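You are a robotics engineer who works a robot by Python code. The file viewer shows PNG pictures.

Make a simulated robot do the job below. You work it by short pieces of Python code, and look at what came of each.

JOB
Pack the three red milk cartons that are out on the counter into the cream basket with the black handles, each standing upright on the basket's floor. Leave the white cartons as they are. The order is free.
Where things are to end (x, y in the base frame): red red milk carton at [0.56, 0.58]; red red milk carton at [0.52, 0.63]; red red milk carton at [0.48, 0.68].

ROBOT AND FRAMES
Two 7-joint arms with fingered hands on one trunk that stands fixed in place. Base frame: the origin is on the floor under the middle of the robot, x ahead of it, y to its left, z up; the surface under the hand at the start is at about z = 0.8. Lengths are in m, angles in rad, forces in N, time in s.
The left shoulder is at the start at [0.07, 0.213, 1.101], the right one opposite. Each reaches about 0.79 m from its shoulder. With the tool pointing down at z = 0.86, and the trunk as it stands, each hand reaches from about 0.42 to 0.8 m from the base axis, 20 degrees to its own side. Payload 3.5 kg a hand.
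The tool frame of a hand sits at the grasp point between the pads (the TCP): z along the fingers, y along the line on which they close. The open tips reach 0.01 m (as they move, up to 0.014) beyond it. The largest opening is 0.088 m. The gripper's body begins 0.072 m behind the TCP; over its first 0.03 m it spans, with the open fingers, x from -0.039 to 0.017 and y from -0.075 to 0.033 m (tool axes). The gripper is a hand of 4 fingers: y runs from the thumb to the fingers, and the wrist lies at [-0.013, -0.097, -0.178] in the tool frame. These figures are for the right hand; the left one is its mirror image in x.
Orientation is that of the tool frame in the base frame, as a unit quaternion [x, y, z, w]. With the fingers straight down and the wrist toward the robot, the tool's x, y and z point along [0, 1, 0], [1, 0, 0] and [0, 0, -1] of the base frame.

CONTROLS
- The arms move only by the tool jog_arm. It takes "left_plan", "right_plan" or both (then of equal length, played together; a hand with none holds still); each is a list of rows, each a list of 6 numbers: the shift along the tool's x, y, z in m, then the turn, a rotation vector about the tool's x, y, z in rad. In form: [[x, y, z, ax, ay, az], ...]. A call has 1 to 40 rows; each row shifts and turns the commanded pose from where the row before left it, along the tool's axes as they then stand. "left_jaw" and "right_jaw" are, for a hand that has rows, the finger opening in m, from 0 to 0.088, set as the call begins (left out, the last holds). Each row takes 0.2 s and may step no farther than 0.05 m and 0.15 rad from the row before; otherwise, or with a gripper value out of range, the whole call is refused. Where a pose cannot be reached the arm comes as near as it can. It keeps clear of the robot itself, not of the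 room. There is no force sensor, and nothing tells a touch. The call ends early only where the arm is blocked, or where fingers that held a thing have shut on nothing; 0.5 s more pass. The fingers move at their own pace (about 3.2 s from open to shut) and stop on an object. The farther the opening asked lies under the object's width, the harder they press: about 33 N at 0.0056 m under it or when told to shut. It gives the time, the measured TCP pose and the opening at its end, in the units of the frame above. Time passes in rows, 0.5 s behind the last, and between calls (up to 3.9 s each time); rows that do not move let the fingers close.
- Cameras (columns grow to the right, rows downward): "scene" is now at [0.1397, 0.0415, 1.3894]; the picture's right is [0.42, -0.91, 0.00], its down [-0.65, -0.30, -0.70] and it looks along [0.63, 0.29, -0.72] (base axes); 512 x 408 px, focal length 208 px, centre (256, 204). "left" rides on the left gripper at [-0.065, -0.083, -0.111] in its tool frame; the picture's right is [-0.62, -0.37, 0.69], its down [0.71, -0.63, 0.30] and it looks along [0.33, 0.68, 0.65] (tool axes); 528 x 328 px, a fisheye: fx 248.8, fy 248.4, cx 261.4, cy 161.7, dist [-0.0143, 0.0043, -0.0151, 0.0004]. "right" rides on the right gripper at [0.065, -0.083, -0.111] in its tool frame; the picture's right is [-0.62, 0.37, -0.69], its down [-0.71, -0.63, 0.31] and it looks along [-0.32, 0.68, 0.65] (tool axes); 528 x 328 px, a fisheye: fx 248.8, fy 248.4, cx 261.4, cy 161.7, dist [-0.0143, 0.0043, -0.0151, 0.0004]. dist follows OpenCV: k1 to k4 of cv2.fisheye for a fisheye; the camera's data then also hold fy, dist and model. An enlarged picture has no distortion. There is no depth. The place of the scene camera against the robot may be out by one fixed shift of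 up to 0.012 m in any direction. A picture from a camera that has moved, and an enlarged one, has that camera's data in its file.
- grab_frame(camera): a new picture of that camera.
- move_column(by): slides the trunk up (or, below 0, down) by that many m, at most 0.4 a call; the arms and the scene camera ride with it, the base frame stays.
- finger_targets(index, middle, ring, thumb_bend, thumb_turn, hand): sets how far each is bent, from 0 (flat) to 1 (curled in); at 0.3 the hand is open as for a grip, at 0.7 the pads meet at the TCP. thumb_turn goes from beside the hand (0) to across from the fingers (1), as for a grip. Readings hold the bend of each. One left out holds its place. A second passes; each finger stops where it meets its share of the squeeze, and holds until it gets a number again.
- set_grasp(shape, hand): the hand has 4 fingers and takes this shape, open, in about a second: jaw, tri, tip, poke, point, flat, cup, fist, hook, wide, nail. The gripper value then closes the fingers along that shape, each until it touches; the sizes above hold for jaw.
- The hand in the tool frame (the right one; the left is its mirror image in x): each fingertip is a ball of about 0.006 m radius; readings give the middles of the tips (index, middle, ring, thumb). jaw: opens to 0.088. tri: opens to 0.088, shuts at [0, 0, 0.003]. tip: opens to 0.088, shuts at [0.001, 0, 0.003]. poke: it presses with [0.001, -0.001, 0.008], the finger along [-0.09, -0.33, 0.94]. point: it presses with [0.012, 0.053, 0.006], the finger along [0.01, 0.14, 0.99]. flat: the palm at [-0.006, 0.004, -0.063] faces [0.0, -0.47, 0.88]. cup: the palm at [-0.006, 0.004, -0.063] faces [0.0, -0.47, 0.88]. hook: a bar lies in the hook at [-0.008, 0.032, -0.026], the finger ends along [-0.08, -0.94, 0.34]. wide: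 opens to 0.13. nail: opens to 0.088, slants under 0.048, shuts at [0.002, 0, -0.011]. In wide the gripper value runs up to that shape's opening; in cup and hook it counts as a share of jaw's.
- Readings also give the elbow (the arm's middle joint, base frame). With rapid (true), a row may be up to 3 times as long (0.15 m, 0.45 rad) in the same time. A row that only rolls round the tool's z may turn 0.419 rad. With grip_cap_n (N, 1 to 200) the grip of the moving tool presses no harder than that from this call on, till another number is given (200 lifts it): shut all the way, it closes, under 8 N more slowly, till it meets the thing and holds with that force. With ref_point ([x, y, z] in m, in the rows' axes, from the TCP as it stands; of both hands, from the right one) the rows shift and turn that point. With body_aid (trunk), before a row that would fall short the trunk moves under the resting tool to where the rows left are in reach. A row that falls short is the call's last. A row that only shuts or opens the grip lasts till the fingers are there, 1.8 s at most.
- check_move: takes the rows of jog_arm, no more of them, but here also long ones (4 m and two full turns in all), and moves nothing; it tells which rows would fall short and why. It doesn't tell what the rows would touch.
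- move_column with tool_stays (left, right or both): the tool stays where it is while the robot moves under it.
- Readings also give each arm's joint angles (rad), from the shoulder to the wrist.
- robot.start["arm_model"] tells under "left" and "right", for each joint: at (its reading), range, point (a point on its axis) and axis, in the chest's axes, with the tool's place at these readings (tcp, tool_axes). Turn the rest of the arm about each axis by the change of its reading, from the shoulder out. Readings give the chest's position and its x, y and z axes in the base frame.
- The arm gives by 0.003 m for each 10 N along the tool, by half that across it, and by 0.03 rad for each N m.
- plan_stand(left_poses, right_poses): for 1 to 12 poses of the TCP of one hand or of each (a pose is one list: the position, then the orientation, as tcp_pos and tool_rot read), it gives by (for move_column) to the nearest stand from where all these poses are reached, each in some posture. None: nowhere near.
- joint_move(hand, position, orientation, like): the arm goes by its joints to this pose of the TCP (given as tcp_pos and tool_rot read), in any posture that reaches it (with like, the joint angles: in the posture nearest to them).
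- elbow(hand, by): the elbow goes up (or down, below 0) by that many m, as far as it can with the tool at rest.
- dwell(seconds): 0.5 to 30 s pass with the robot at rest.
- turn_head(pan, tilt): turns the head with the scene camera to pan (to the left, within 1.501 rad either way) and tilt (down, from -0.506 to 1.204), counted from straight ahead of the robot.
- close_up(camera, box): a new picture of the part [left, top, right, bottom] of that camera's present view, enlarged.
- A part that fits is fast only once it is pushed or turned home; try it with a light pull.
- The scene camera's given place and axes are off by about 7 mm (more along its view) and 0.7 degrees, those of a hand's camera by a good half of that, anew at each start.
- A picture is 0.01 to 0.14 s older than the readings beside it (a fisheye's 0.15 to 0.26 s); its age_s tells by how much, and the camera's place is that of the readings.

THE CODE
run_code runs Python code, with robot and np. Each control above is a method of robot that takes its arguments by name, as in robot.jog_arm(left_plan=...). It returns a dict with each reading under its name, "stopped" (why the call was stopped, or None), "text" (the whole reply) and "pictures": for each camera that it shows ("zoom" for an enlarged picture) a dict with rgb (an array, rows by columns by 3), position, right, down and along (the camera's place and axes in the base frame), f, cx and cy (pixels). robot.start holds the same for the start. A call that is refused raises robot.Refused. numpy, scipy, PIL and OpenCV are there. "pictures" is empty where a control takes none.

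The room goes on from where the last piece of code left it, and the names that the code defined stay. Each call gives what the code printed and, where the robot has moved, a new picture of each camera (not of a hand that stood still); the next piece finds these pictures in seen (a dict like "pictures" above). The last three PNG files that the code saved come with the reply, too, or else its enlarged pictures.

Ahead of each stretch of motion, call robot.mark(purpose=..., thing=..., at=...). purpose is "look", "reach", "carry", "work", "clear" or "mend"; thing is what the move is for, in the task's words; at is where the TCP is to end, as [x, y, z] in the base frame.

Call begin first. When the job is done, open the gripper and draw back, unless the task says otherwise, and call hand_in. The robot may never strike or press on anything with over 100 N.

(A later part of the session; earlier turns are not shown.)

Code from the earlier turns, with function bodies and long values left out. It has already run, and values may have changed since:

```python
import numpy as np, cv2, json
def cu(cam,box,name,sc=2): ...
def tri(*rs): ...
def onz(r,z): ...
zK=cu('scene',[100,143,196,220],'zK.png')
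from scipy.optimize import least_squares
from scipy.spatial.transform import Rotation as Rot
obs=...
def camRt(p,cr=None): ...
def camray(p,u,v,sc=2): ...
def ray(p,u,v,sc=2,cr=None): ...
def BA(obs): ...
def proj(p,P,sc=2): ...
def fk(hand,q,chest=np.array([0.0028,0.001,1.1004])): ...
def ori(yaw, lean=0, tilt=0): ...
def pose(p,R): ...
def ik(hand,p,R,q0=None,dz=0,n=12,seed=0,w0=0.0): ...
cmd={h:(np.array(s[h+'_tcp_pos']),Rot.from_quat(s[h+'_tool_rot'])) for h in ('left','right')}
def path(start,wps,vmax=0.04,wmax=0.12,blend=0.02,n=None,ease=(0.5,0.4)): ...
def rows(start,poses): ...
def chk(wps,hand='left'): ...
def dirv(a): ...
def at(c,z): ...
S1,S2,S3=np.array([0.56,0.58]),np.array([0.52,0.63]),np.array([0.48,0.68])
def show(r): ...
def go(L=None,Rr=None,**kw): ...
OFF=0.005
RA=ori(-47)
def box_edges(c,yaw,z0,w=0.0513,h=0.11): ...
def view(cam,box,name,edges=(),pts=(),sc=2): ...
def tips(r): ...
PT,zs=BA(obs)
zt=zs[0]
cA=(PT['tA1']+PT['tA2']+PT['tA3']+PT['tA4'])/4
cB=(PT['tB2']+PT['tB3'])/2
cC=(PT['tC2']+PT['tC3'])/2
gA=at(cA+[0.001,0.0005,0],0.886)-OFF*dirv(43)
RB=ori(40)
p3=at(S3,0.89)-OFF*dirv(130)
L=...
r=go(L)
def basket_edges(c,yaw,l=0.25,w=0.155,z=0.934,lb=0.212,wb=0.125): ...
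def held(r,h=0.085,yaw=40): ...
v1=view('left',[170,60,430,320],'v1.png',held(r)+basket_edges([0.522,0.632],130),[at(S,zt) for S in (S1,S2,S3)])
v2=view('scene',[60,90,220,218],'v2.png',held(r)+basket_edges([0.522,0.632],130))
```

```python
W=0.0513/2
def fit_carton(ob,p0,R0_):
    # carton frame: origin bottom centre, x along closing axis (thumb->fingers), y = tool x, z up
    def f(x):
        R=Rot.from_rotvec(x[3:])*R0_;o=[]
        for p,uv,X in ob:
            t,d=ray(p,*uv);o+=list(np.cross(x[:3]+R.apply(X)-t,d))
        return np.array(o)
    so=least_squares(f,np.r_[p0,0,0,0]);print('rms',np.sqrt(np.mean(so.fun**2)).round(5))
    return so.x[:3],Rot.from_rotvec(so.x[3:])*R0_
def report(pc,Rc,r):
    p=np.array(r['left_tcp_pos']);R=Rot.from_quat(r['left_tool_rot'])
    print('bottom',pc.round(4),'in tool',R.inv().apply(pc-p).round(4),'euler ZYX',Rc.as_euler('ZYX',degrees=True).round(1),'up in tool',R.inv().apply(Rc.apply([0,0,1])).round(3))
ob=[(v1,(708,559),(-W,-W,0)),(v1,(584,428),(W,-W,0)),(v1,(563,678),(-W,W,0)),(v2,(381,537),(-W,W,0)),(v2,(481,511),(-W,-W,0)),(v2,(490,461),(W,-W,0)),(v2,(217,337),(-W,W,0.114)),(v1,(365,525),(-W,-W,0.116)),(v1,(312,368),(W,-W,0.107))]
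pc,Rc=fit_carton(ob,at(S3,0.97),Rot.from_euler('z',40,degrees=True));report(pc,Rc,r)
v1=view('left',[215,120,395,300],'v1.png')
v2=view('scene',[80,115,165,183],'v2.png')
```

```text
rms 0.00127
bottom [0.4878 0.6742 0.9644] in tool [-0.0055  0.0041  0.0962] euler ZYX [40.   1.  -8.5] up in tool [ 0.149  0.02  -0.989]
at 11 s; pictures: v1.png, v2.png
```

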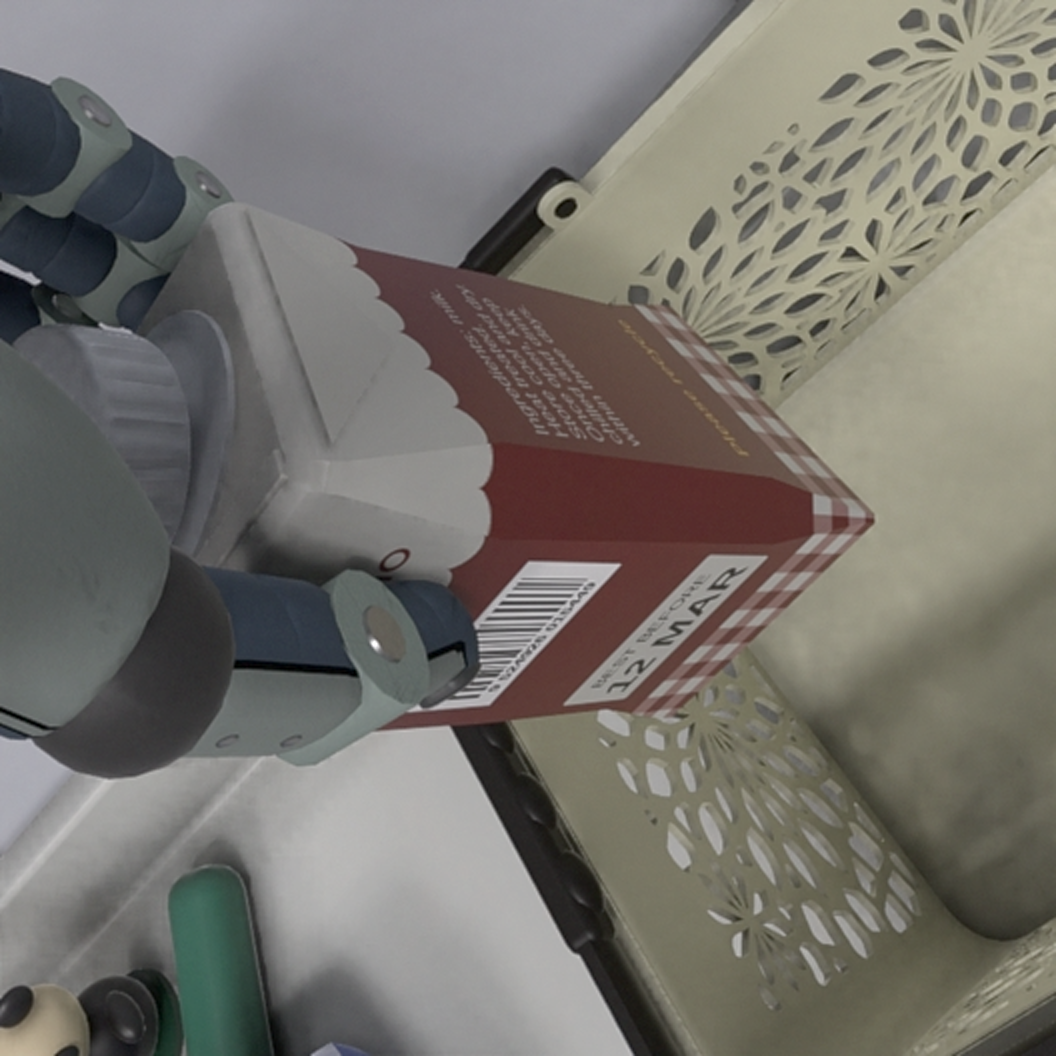

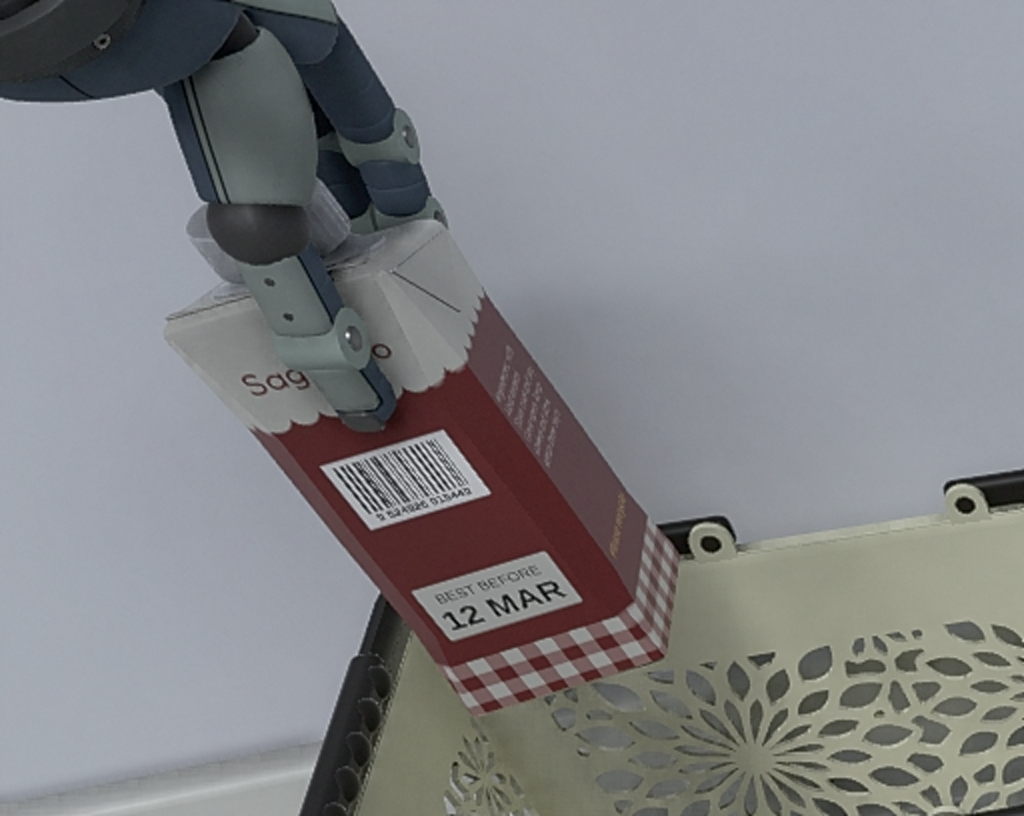

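```python
pv=ob[0][0]
pre=[(668,594),(543,459),(524,703),(355,495),(302,350)];post=[(708,559),(584,428),(563,678),(365,525),(312,368)]
X=[(-W,-W,0),(W,-W,0),(-W,W,0),(-W+0.002,-W+0.002,0.116),(W-0.002,-W+0.002,0.107)]
for uv in (pre,post):
    pc_,Rc_=fit_carton([(pv,a,b) for a,b in zip(uv,X)],at(S3,0.97),Rot.from_euler('z',40,degrees=True));report(pc_,Rc_,r)
print(tri(ray(v1,873,517),ray(v2,666,658)),tri(ray(v1,668,307),ray(v2,680,560)),tri(ray(v1,635,713),ray(v2,477,715)))
print('holes',tri(ray(v1,565,207),ray(v2,711,543)),tri(ray(pv,668,217),ray(v2,966,504)),tri(ray(pv,768,273),ray(zK,741,311)),PT['ffR'])
```

```text
rms 0.00063
bottom [0.4782 0.6841 0.9712] in tool [0.0083 0.0032 0.0894] euler ZYX [41.9  1.2  0.5] up in tool [-0.007  0.025 -1.   ]
rms 0.00088
bottom [0.4875 0.6742 0.9662] in tool [-0.0053  0.0039  0.0945] euler ZYX [39.6 -0.3 -7.4] up in tool [ 0.131 -0.001 -0.991]
(array([0.4859, 0.6365, 0.9695]), [0.0002, 0.0002]) (array([0.5235, 0.6712, 0.968 ]), [0.0001, 0.0001]) (array([0.4528, 0.6788, 0.9603]), [0.0023, 0.0023])
holes (array([0.5581, 0.7091, 0.9423]), [0.0002, 0.0002]) (array([0.6069, 0.6533, 0.9419]), [0.0001, 0.0001]) (array([0.6111, 0.6398, 0.8726]), [0.0007, 0.0007]) [0.60979493 0.63949578 0.87256081]
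at 11 s; pictures: none, as the robot has not moved
```

```python
Rp=ori(40.5,-8);bt=np.array([-0.0054,0.003,0.0945])
tgt=at(S3+[0.002,0.0],0.803)-Rp.apply(bt)
print(tgt)
robot.mark(purpose='carry',thing='nearest red milk carton',at=tgt.tolist())
L=path(cmd['left'],[(tgt+[0,0,0.11],Rp),(tgt,Rp)],vmax=0.03,ease=(0.5,0.2),blend=0.01)
r=go(L,left_jaw=0.0,grip_cap_n=28)
v1=view('left',[215,120,395,300],'v1.png',box_edges(S3,40.5,zt+0.003))
v2=view('scene',[85,135,195,223],'v2.png',box_edges(S3,40.5,zt+0.003))
```

```text
[0.48478734 0.67211714 0.89733187]
stopped None
clock 13.3
left_tcp_pos [0.4823, 0.6698, 0.8988]
left_tool_rot [0.42, 0.905, 0.031, -0.061]
left_grip_width 0.0379
left_bend [0.5, 0.5, 0.5, 0.55, 1.0]
left_fingertips [[-0.005, 0.0276, 0.0023], [0.0096, 0.0277, 0.0032], [0.0226, 0.0283, -0.0007], [0.0002, -0.0294, 0.0027]]
left_joint angles [2.178, 0.532, -0.813, 1.203, -0.319, -0.218, 0.119]
left_elbow [0.2811, 0.3831, 1.2238]
right_tcp_pos [0.4996, -0.2424, 1.1056]
chest position [0.0033, 0.0007, 1.1006]
err [-0.0025 -0.0023  0.0015] [ 0.06 -0.32 -0.31]
at 13 s; pictures: scene, left, v1.png, v2.png
```

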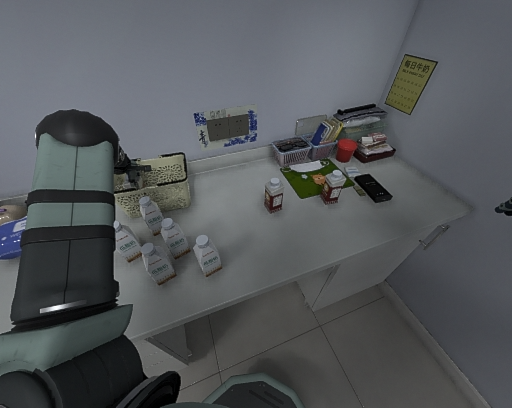

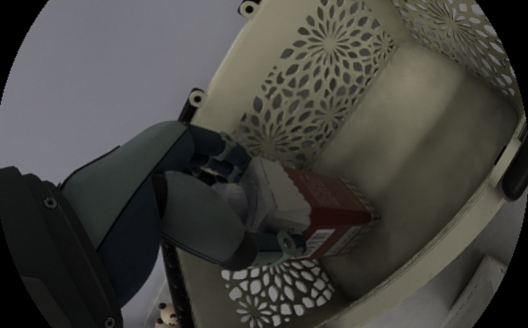

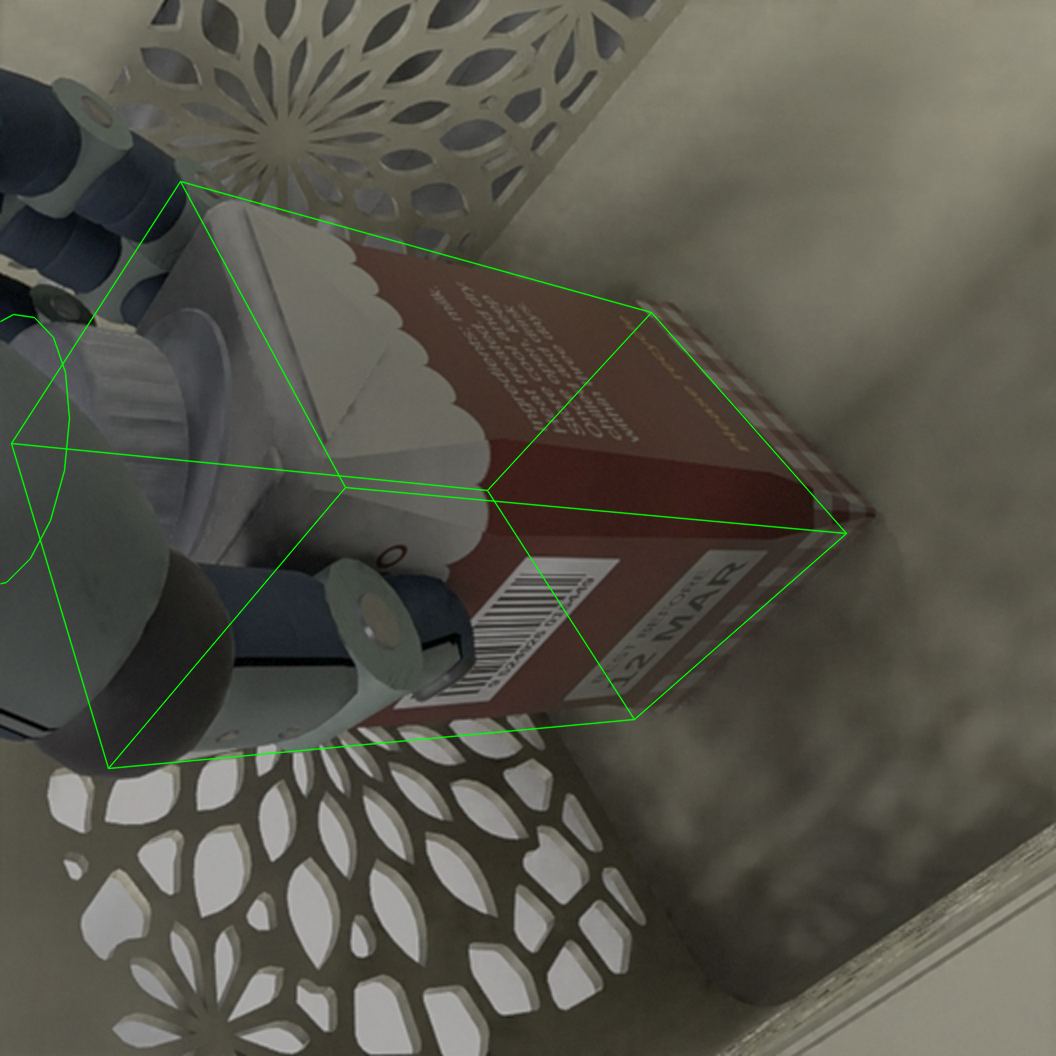

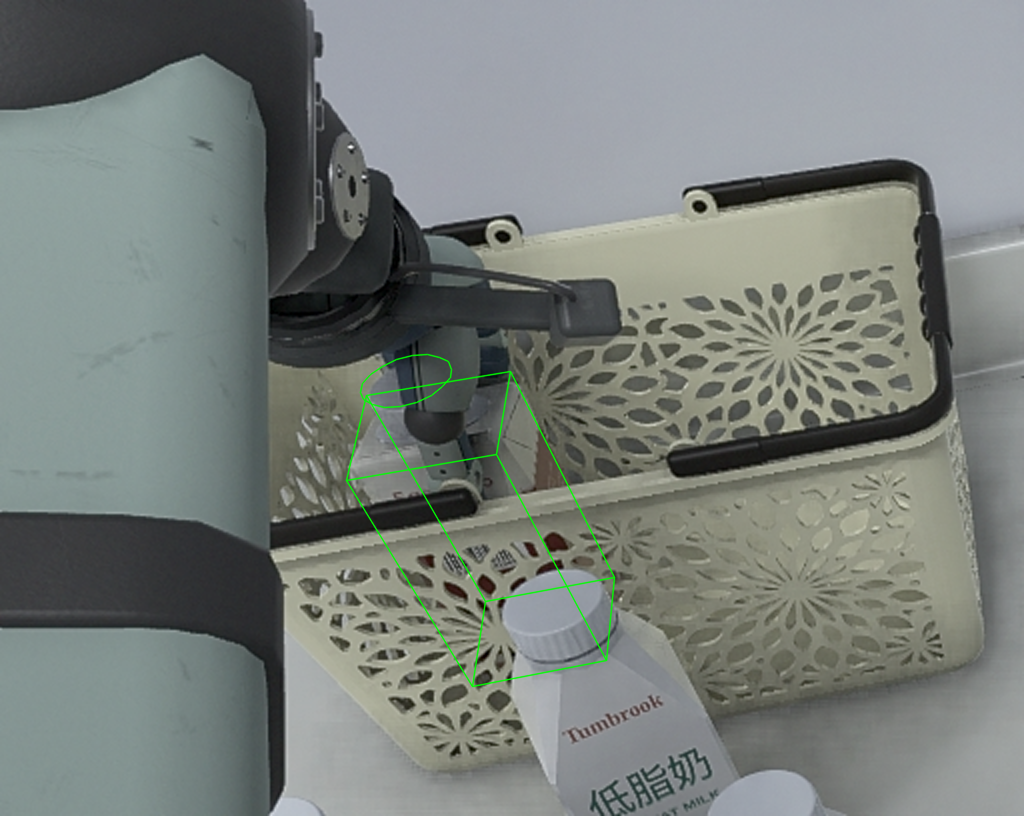

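```python
print(proj(v2,PT['ffR']),proj(v2,PT['nfR']))
r=go([(tgt-[0,0,0.0015],Rp)])
robot.mark(purpose='clear',thing='nearest red milk carton',at=at(tgt,0.99).tolist())
r=go([cmd['left']],left_jaw=0.072)
v1=view('left',[215,120,395,300],'v1.png',box_edges(S3,40.5,zt+0.003))
v2=view('scene',[85,135,195,223],'v2.png',box_edges(S3,40.5,zt+0.003))
```

```text
[783.86184707 349.10840735] [796.11595985 589.51172945]
stopped None
clock 13.6
left_tcp_pos [0.4823, 0.6699, 0.8987]
left_tool_rot [0.42, 0.905, 0.03, -0.062]
left_grip_width 0.0379
left_bend [0.5, 0.5, 0.5, 0.55, 1.0]
left_fingertips [[-0.005, 0.0276, 0.0023], [0.0096, 0.0277, 0.0032], [0.0226, 0.0283, -0.0007], [0.0002, -0.0294, 0.0027]]
left_joint angles [2.178, 0.532, -0.815, 1.203, -0.319, -0.22, 0.119]
left_elbow [0.2811, 0.3831, 1.2238]
right_tcp_pos [0.4998, -0.2421, 1.1055]
chest position [0.0034, 0.0008, 1.1006]
err [-0.0025 -0.0022  0.0029] [ 0.   -0.16 -0.3 ]
stopped None
clock 15.3
left_tcp_pos [0.4822, 0.6718, 0.8972]
left_tool_rot [0.418, 0.906, 0.03, -0.062]
left_grip_width 0.0723
left_bend [0.37, 0.37, 0.37, 0.38, 0.98]
left_fingertips [[-0.0055, 0.0414, 0.0017], [0.009, 0.0426, 0.0031], [0.0232, 0.0423, 0.0003], [0.0004, -0.0432, 0.0015]]
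left_joint angles [2.175, 0.536, -0.813, 1.201, -0.319, -0.218, 0.119]
left_elbow [0.2808, 0.3822, 1.2209]
right_tcp_pos [0.4997, -0.2421, 1.1056]
chest position [0.0032, 0.0008, 1.1006]
err [-0.0026 -0.0003  0.0014] [ 0.02 -0.18 -0.04]
at 15 s; pictures: scene, left, v1.png, v2.png
```

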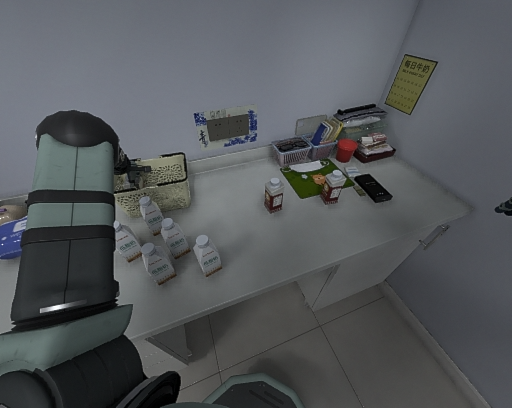

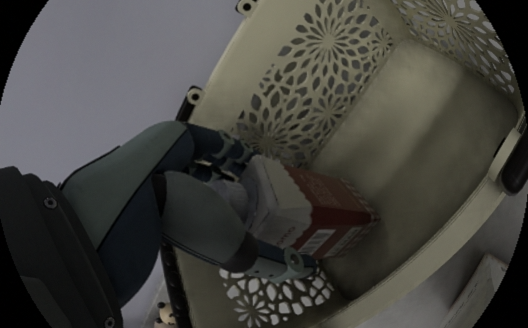

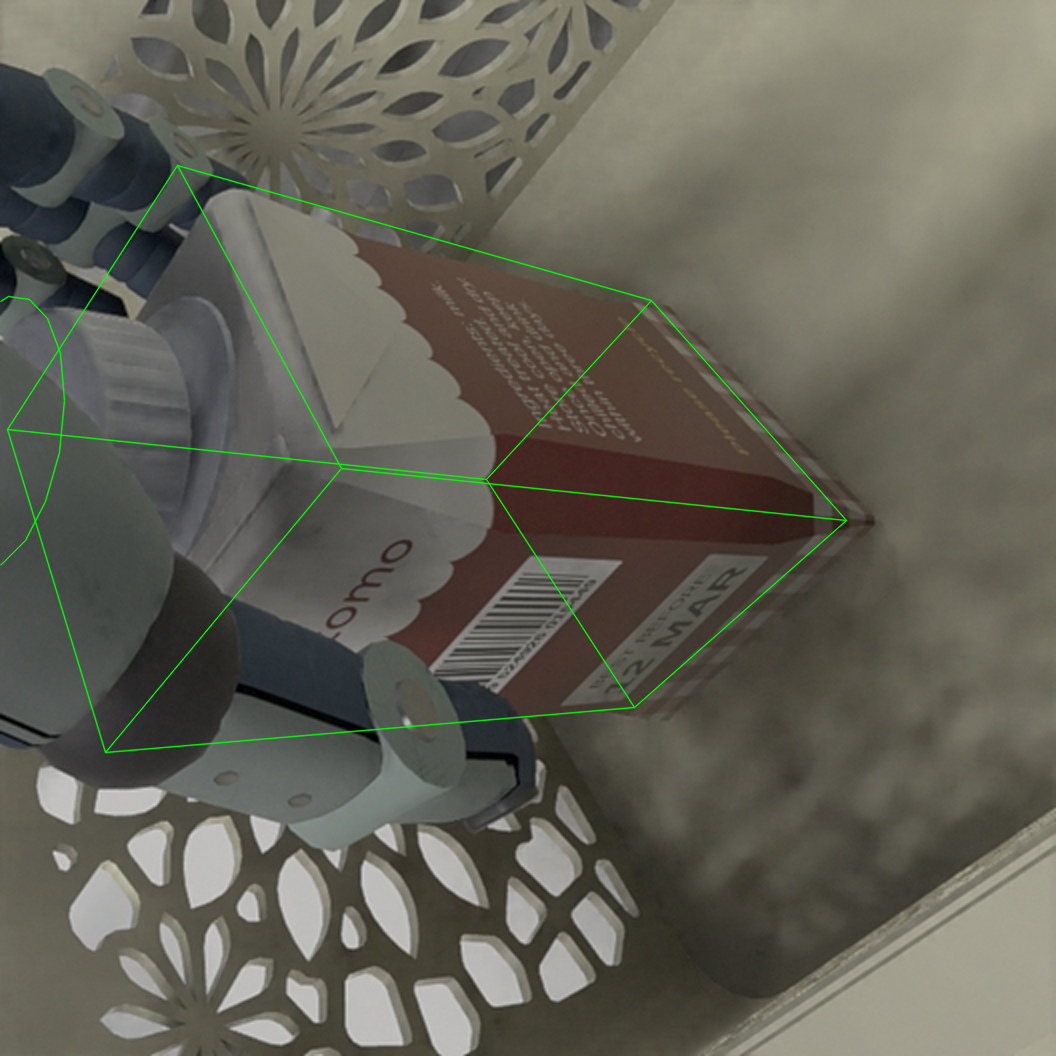

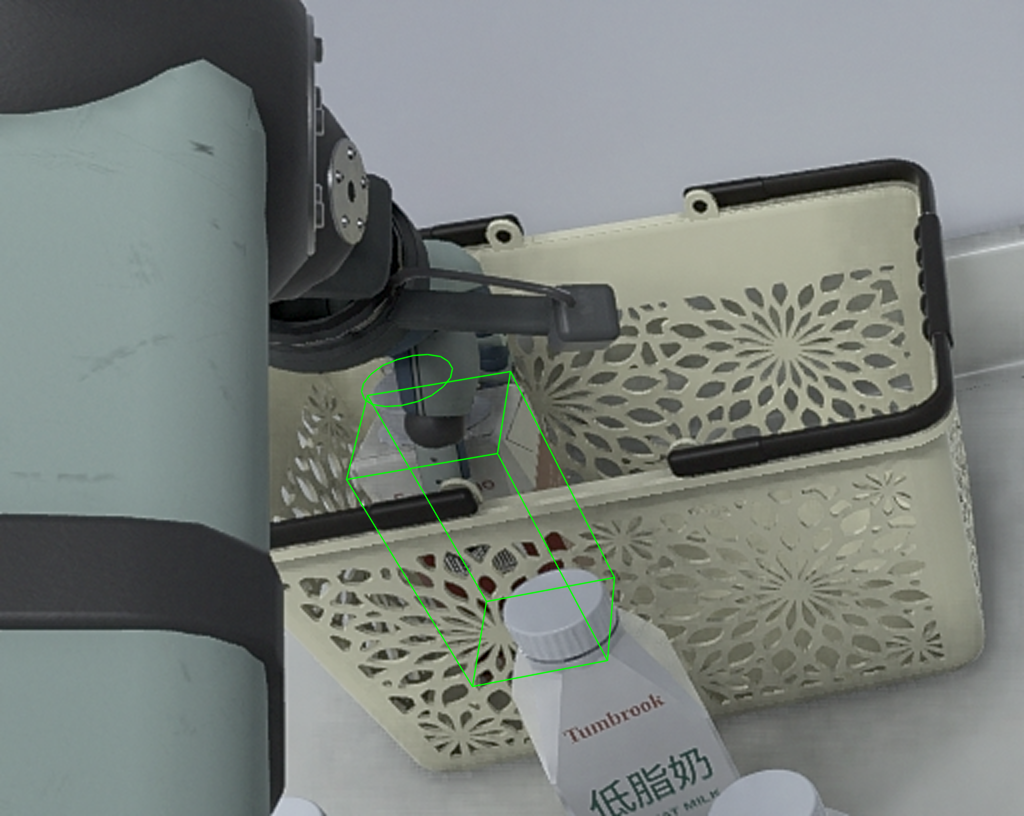

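```python
def seq(steps):
    allp=[p for st in steps for p in st[1]]
    sub=allp if len(allp)<=40 else allp[::-1][::2][::-1]
    c=robot.check_move(left_plan=rows(cmd['left'],sub))['text']
    if 'fall short' in c: print(c); raise RuntimeError('short')
    for mk,L,kw in steps:
        if mk: robot.mark(purpose=mk[0],thing=mk[1],at=[float(x) for x in (mk[2] if len(mk)>2 else L[-1][0])])
        r=robot.jog_arm(left_plan=rows(cmd['left'],L),**kw);cmd['left']=L[-1]
        if r['stopped']: print(r['text']); raise RuntimeError('stopped')
    show(r);return r
OFF=0.003
RBg=ori(50.3);gB=at(cB+[0.001,0,0],0.884)-OFF*dirv(140)
L1=path(cmd['left'],[(at(tgt,0.965),Rp)],ease=(0.5,1))
L2=path(L1[-1],[([0.51,0.64,1.0],ori(41,-5)),(at(gB,1.0)+0.02*dirv(110),RBg),(at(gB,0.96),RBg),(gB,RBg)],ease=(1,0.3),blend=0.015)
for p,_ in L2: print(p.round(3))
r=seq([(('clear','nearest red milk carton'),L1,{}),(('reach','middle red milk carton'),L2,dict(left_jaw=0.078))])
v1=view('left',[215,120,395,300],'v1.png',box_edges(cB,50.3,zt),tips(r))
v2=view('scene',[215,145,325,233],'v2.png',box_edges(cB,50.3,zt),tips(r))
```

```text
[0.502 0.649 0.989]
[0.518 0.619 1.   ]
[0.531 0.584 1.   ]
[0.544 0.548 1.   ]
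[0.558 0.513 1.   ]
[0.571 0.477 1.   ]
[0.584 0.441 1.   ]
[0.597 0.406 1.   ]
[0.611 0.37  1.   ]
[0.624 0.335 1.   ]
[0.637 0.299 1.   ]
[0.65  0.264 1.   ]
[0.662 0.233 0.991]
[0.667 0.218 0.959]
[0.668 0.216 0.922]
[0.668 0.216 0.895]
[0.668 0.216 0.884]
stopped None
clock 21.1
left_tcp_pos [0.6661, 0.2156, 0.8836]
left_tool_rot [0.34, 0.94, 0.001, 0.001]
left_grip_width 0.0772
left_bend [0.35, 0.34, 0.35, 0.36, 0.98]
left_fingertips [[-0.0054, 0.0442, 0.0027], [0.0098, 0.0445, 0.0024], [0.0228, 0.0455, -0.0001], [-0.0006, -0.0461, 0.0017]]
left_joint angles [2.04, -0.304, -0.183, 1.126, 0.326, -0.578, 0.888]
left_elbow [0.3339, 0.1312, 1.2049]
right_tcp_pos [0.5005, -0.2449, 1.104]
chest position [0.0042, -0.0008, 1.1005]
err [-0.0021  0.0001 -0.0004] [ 0.07 -0.15 -0.07]
at 21 s; pictures: scene, left, v1.png, v2.png
```

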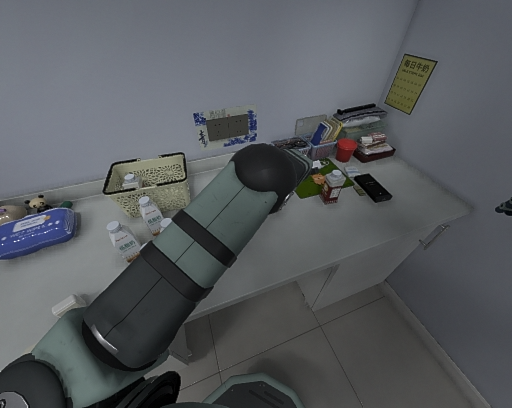

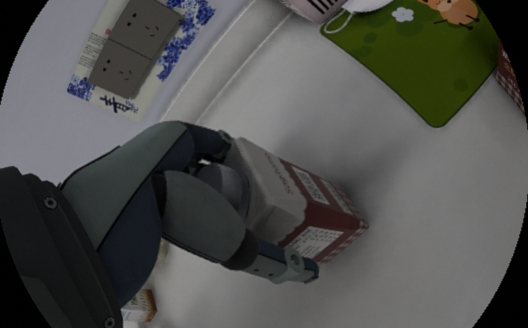

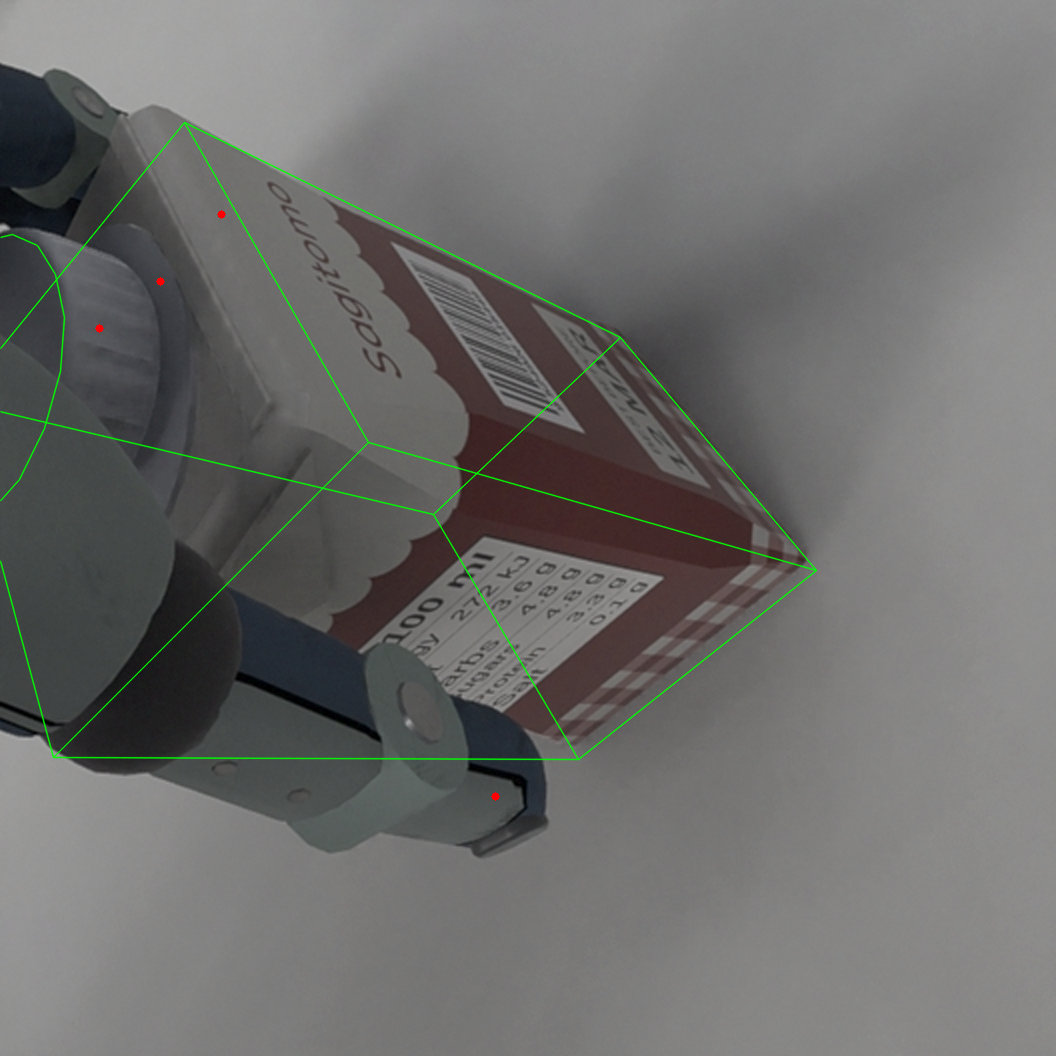

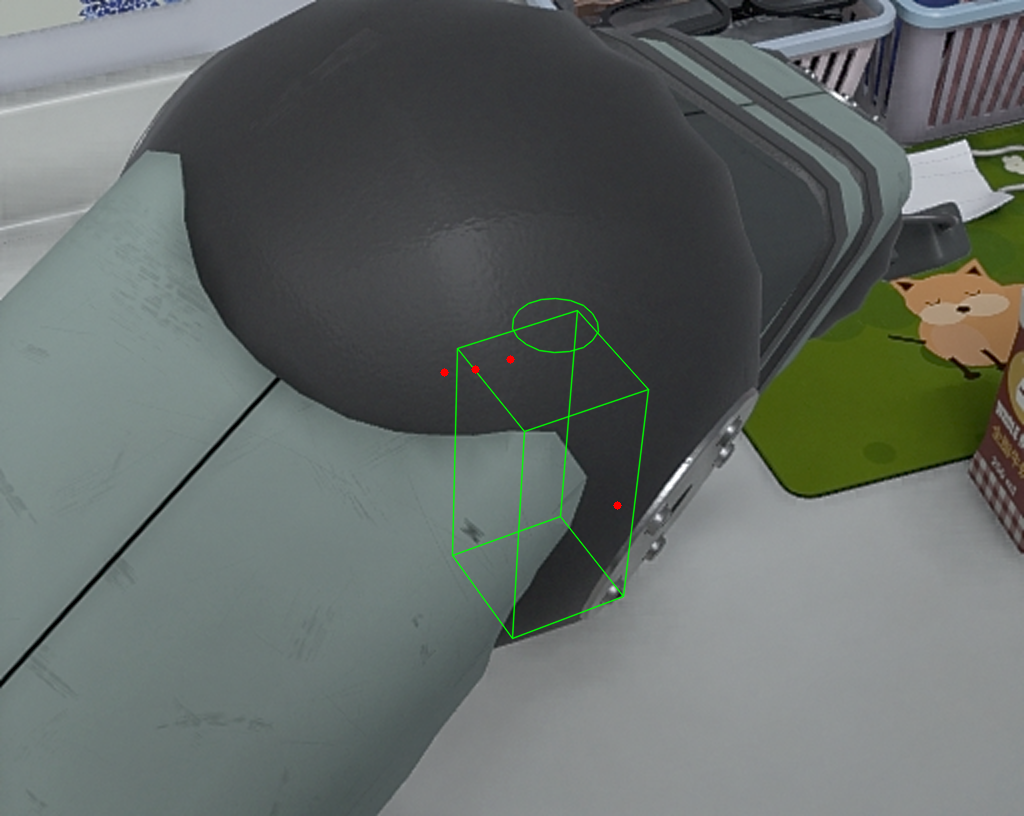

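```python
p2=at(S2+[0.002,0],0.886)-OFF*dirv(130);RB=ori(40.5)
L=path(cmd['left'],[(at(gB,0.93),RBg),([0.60,0.38,1.05],ori(47)),(at(p2,1.05),RB)],blend=0.025)
r=seq([(('reach','middle red milk carton'),[cmd['left']],dict(left_jaw=0.0,grip_cap_n=28))])
v0=view('left',[215,120,395,300],'v0.png',box_edges(cB,50.3,zt));rg=r
assert 0.03<r['left_grip_width']<0.055
r=seq([(('carry','middle red milk carton',p2),L,{})])
v1=view('left',[215,120,395,300],'v1.png',held(r,0.082,40.5),[at(S,zt) for S in (S1,S2,S3)])
v2=view('scene',[80,100,210,204],'v2.png',held(r,0.082,40.5))
```

```text
stopped None
clock 23.0
left_tcp_pos [0.6658, 0.2154, 0.8833]
left_tool_rot [0.34, 0.94, 0.0, 0.0]
left_grip_width 0.0403
left_bend [0.48, 0.48, 0.5, 0.55, 1.0]
left_fingertips [[-0.0049, 0.0301, 0.003], [0.0089, 0.0305, 0.0035], [0.024, 0.0297, -0.0003], [-0.0011, -0.0286, 0.0027]]
left_joint angles [2.04, -0.302, -0.183, 1.126, 0.325, -0.578, 0.888]
left_elbow [0.3339, 0.1312, 1.2049]
right_tcp_pos [0.5005, -0.2451, 1.104]
chest position [0.0042, -0.0008, 1.1005]
err [-0.0024 -0.0001 -0.0007] [ 0.    0.   -0.07]
stopped None
clock 27.3
left_tcp_pos [0.522, 0.6257, 1.0508]
left_tool_rot [0.42, 0.908, 0.001, -0.001]
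left_grip_width 0.0386
left_bend [0.49, 0.48, 0.49, 0.55, 1.0]
left_fingertips [[-0.0049, 0.0301, 0.003], [0.0089, 0.0305, 0.0035], [0.024, 0.0297, -0.0003], [0.0011, -0.0278, 0.0033]]
left_joint angles [2.536, 0.489, -0.674, 1.133, -0.126, -0.597, 0.023]
left_elbow [0.2326, 0.3683, 1.2954]
right_tcp_pos [0.5005, -0.2414, 1.1056]
chest position [0.003, 0.0004, 1.1014]
err [-0.0019 -0.002   0.0008] [ 0.15  0.06 -0.15]
at 27 s; pictures: scene, left, v0.png, v1.png, v2.png
```

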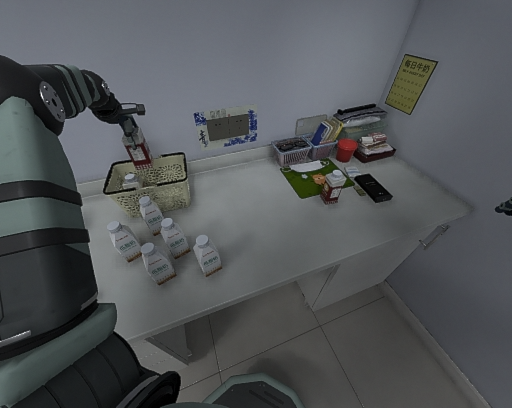

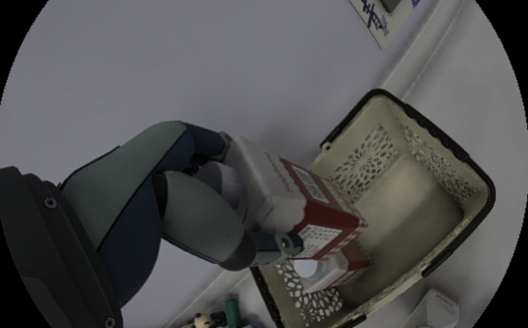

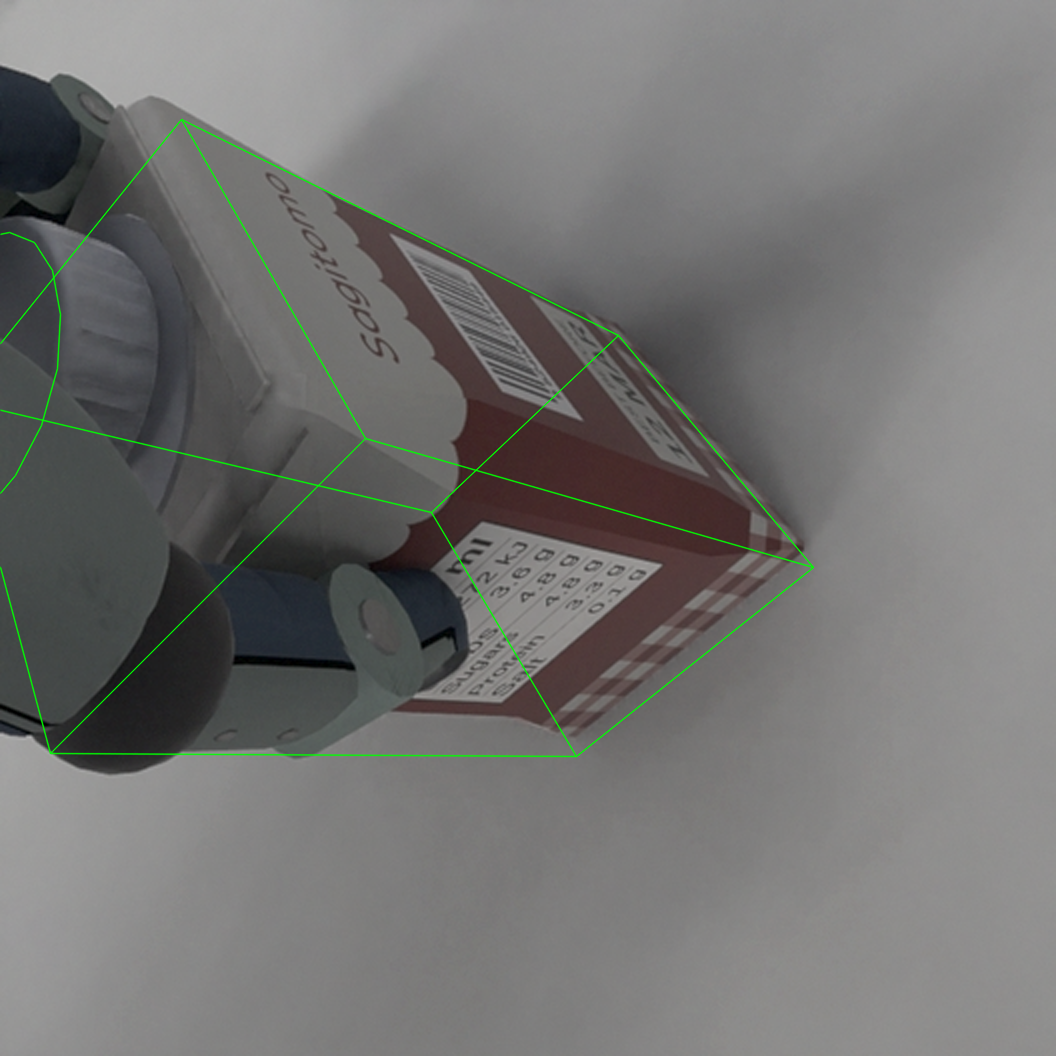

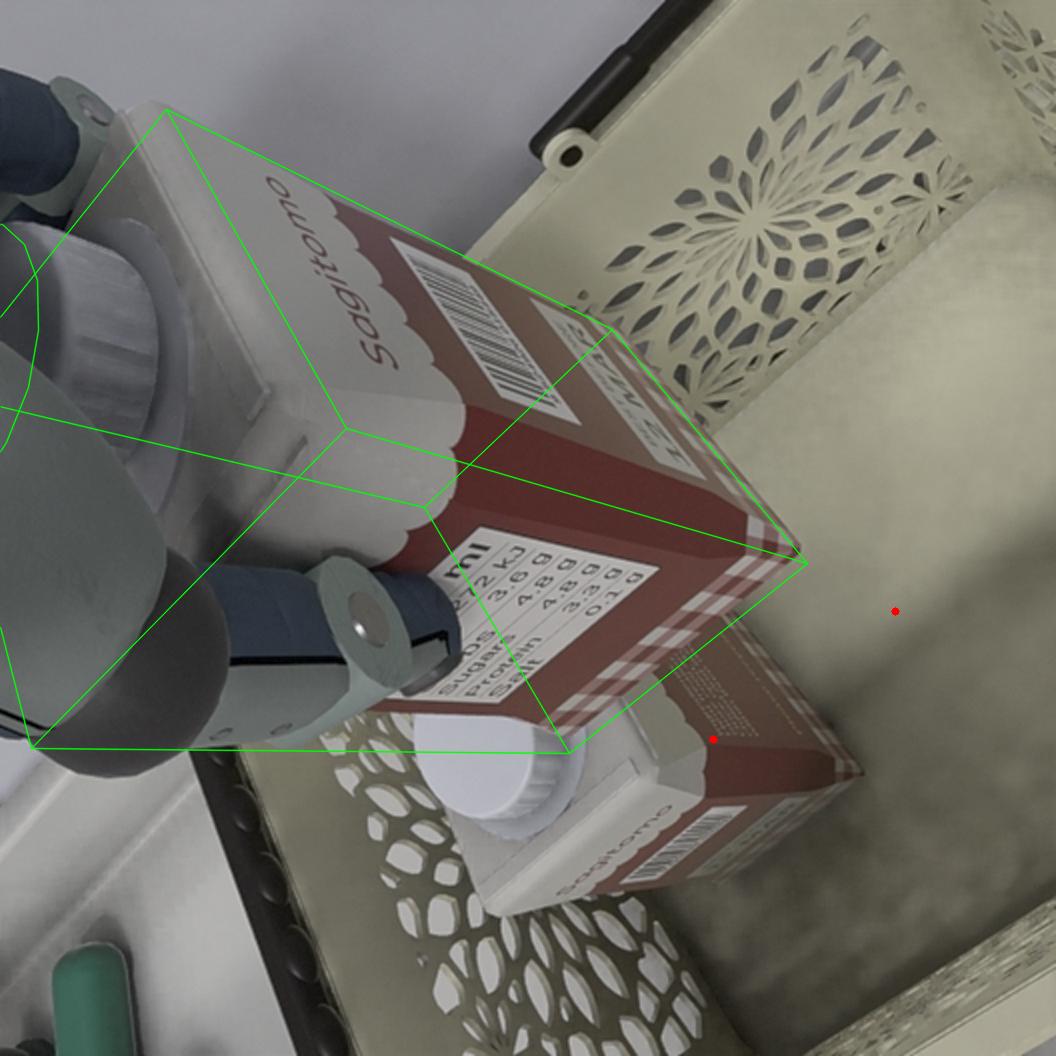

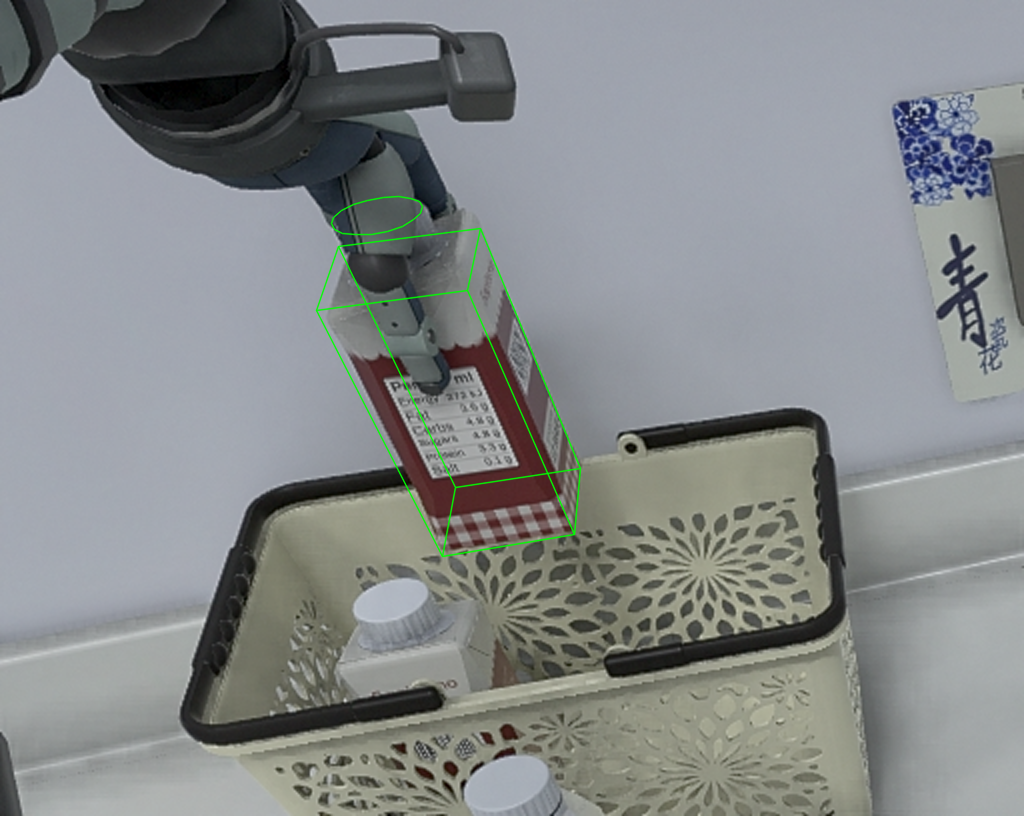

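```python
print('A cap',tri(ray(v2,390,598),ray(v1,474,752)),'A corner',onz(ray(v1,864,772),0.804))
print('B corners',tri(ray(v1,802,551),ray(v2,573,531)),tri(ray(v1,556,738),ray(v2,447,554)))
p2=at(p2,0.8835)+[0.0003,-0.0005,0]
r=seq([(('carry','middle red milk carton'),path(cmd['left'],[(p2,RB)],vmax=0.03,ease=(0.5,0.2)),{})])
v1=view('left',[215,120,395,300],'v1.png',box_edges(S2,40.5,zt+0.002))
v2=view('scene',[85,135,195,223],'v2.png',box_edges(S2,40.5,zt+0.002))
```

```text
A cap (array([0.4773, 0.6696, 0.9391]), [0.0006, 0.0006]) A corner [0.4787 0.6386 0.804 ]
B corners (array([0.5185, 0.5924, 0.9696]), [0.0004, 0.0004]) (array([0.4863, 0.6329, 0.9676]), [0.0011, 0.001])
stopped None
clock 29.3
left_tcp_pos [0.5232, 0.6261, 0.8874]
left_tool_rot [0.42, 0.908, 0.002, -0.001]
left_grip_width 0.0386
left_bend [0.49, 0.48, 0.49, 0.55, 1.0]
left_fingertips [[-0.0049, 0.0301, 0.003], [0.0089, 0.0305, 0.0035], [0.024, 0.0297, -0.0003], [0.0011, -0.0278, 0.0033]]
left_joint angles [2.244, 0.602, -0.545, 1.225, -0.131, -0.232, 0.031]
left_elbow [0.2694, 0.3945, 1.2293]
right_tcp_pos [0.5, -0.2417, 1.1057]
chest position [0.0027, 0.0002, 1.1014]
err [-0.001  -0.0011  0.0039] [ 0.26  0.01 -0.15]
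at 29 s; pictures: scene, left, v1.png, v2.png
```

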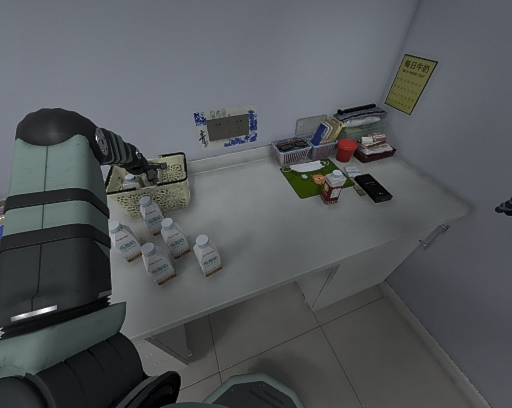

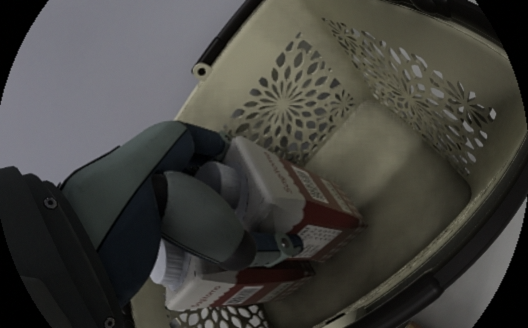

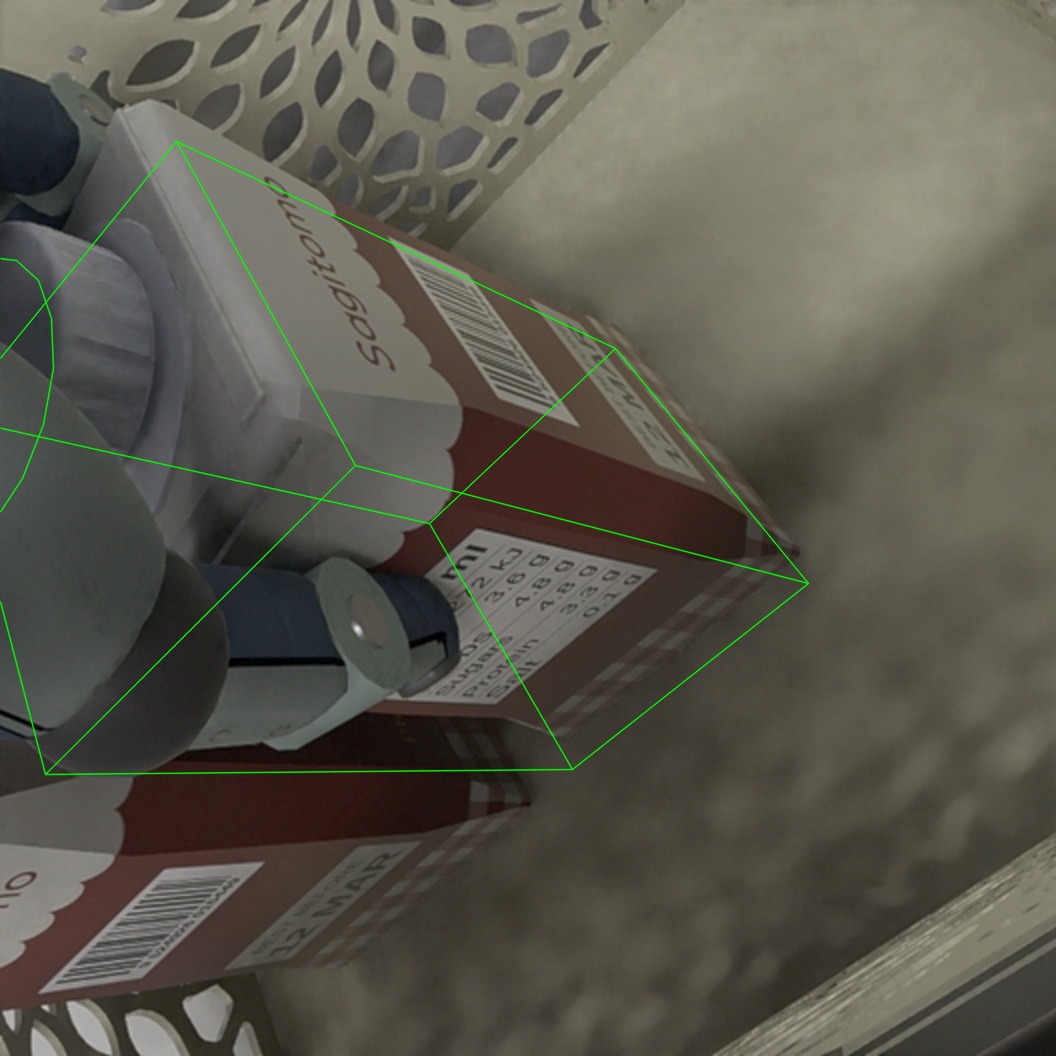

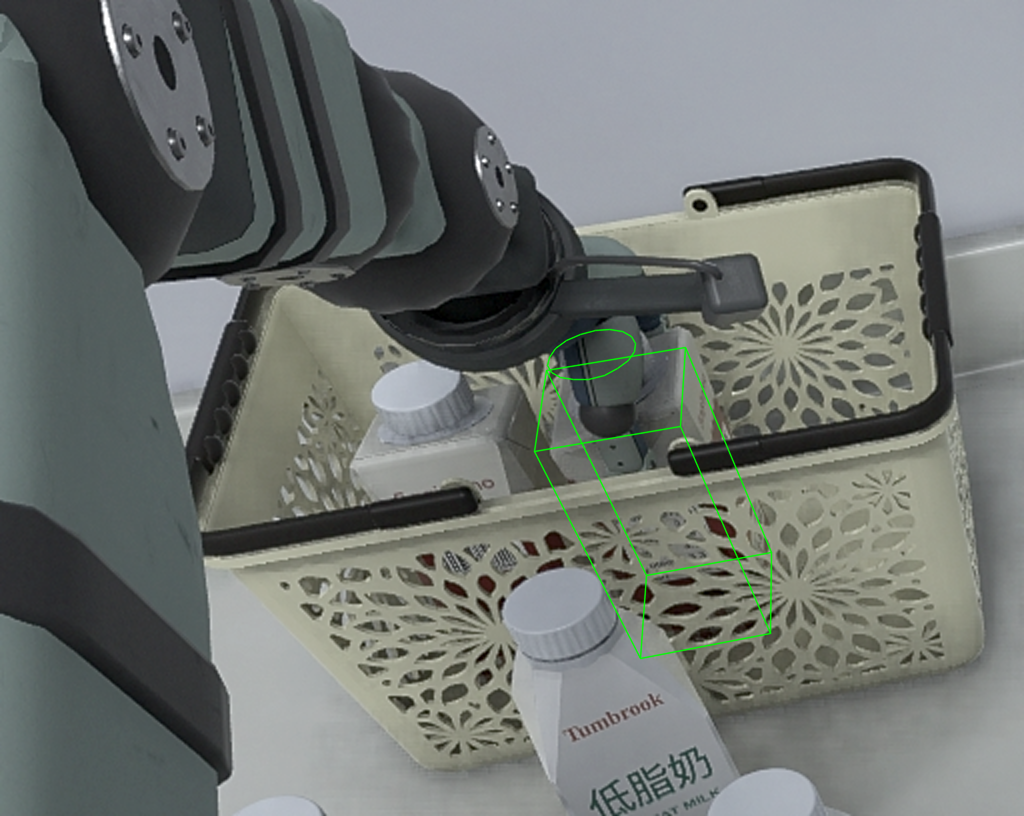

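```python
RC=ori(38,55,4);gC=at(cC+[0.002,0],0.883)+0.002*dirv(128)
preC=gC+0.055*dirv(128)+[0,0,0.04]
L0=[cmd['left']]
L1=path(cmd['left'],[(at(p2,0.965),RB)],ease=(0.5,1))
L2=path(L1[-1],[([0.54,0.595,1.005],ori(40,3)),([0.61,0.43,1.005],ori(39,22,1.5)),(preC+0.06*dirv(122)+[0,0,0.035],ori(38,52,4)),(preC,RC)],ease=(1,0.4),blend=0.015)
chk(L1+L2+[(gC,RC),(gC+[0,0,0.02]+0.005*dirv(128),RC)])
r=seq([(('clear','middle red milk carton',at(p2,0.965)),L0,dict(left_jaw=0.072)),(None,L1,{}),(('reach','far red milk carton',gC),L2,dict(left_jaw=0.078))])
v1=view('left',[200,60,460,320],'v1.png',box_edges(cC,38,zt),tips(r))
v2=view('scene',[85,135,195,223],'v2.png')
```

```text
Traceback (most recent call last):
  File "code23", line 2, in <module>
    RC=ori(38,55,4);gC=at(cC+[0.002,0],0.883)+0.002*dirv(128)
                          ~~^~~~~~~~~~
ValueError: operands could not be broadcast together with shapes (3,) (2,)
at 29 s; pictures: none, as the robot has not moved
```

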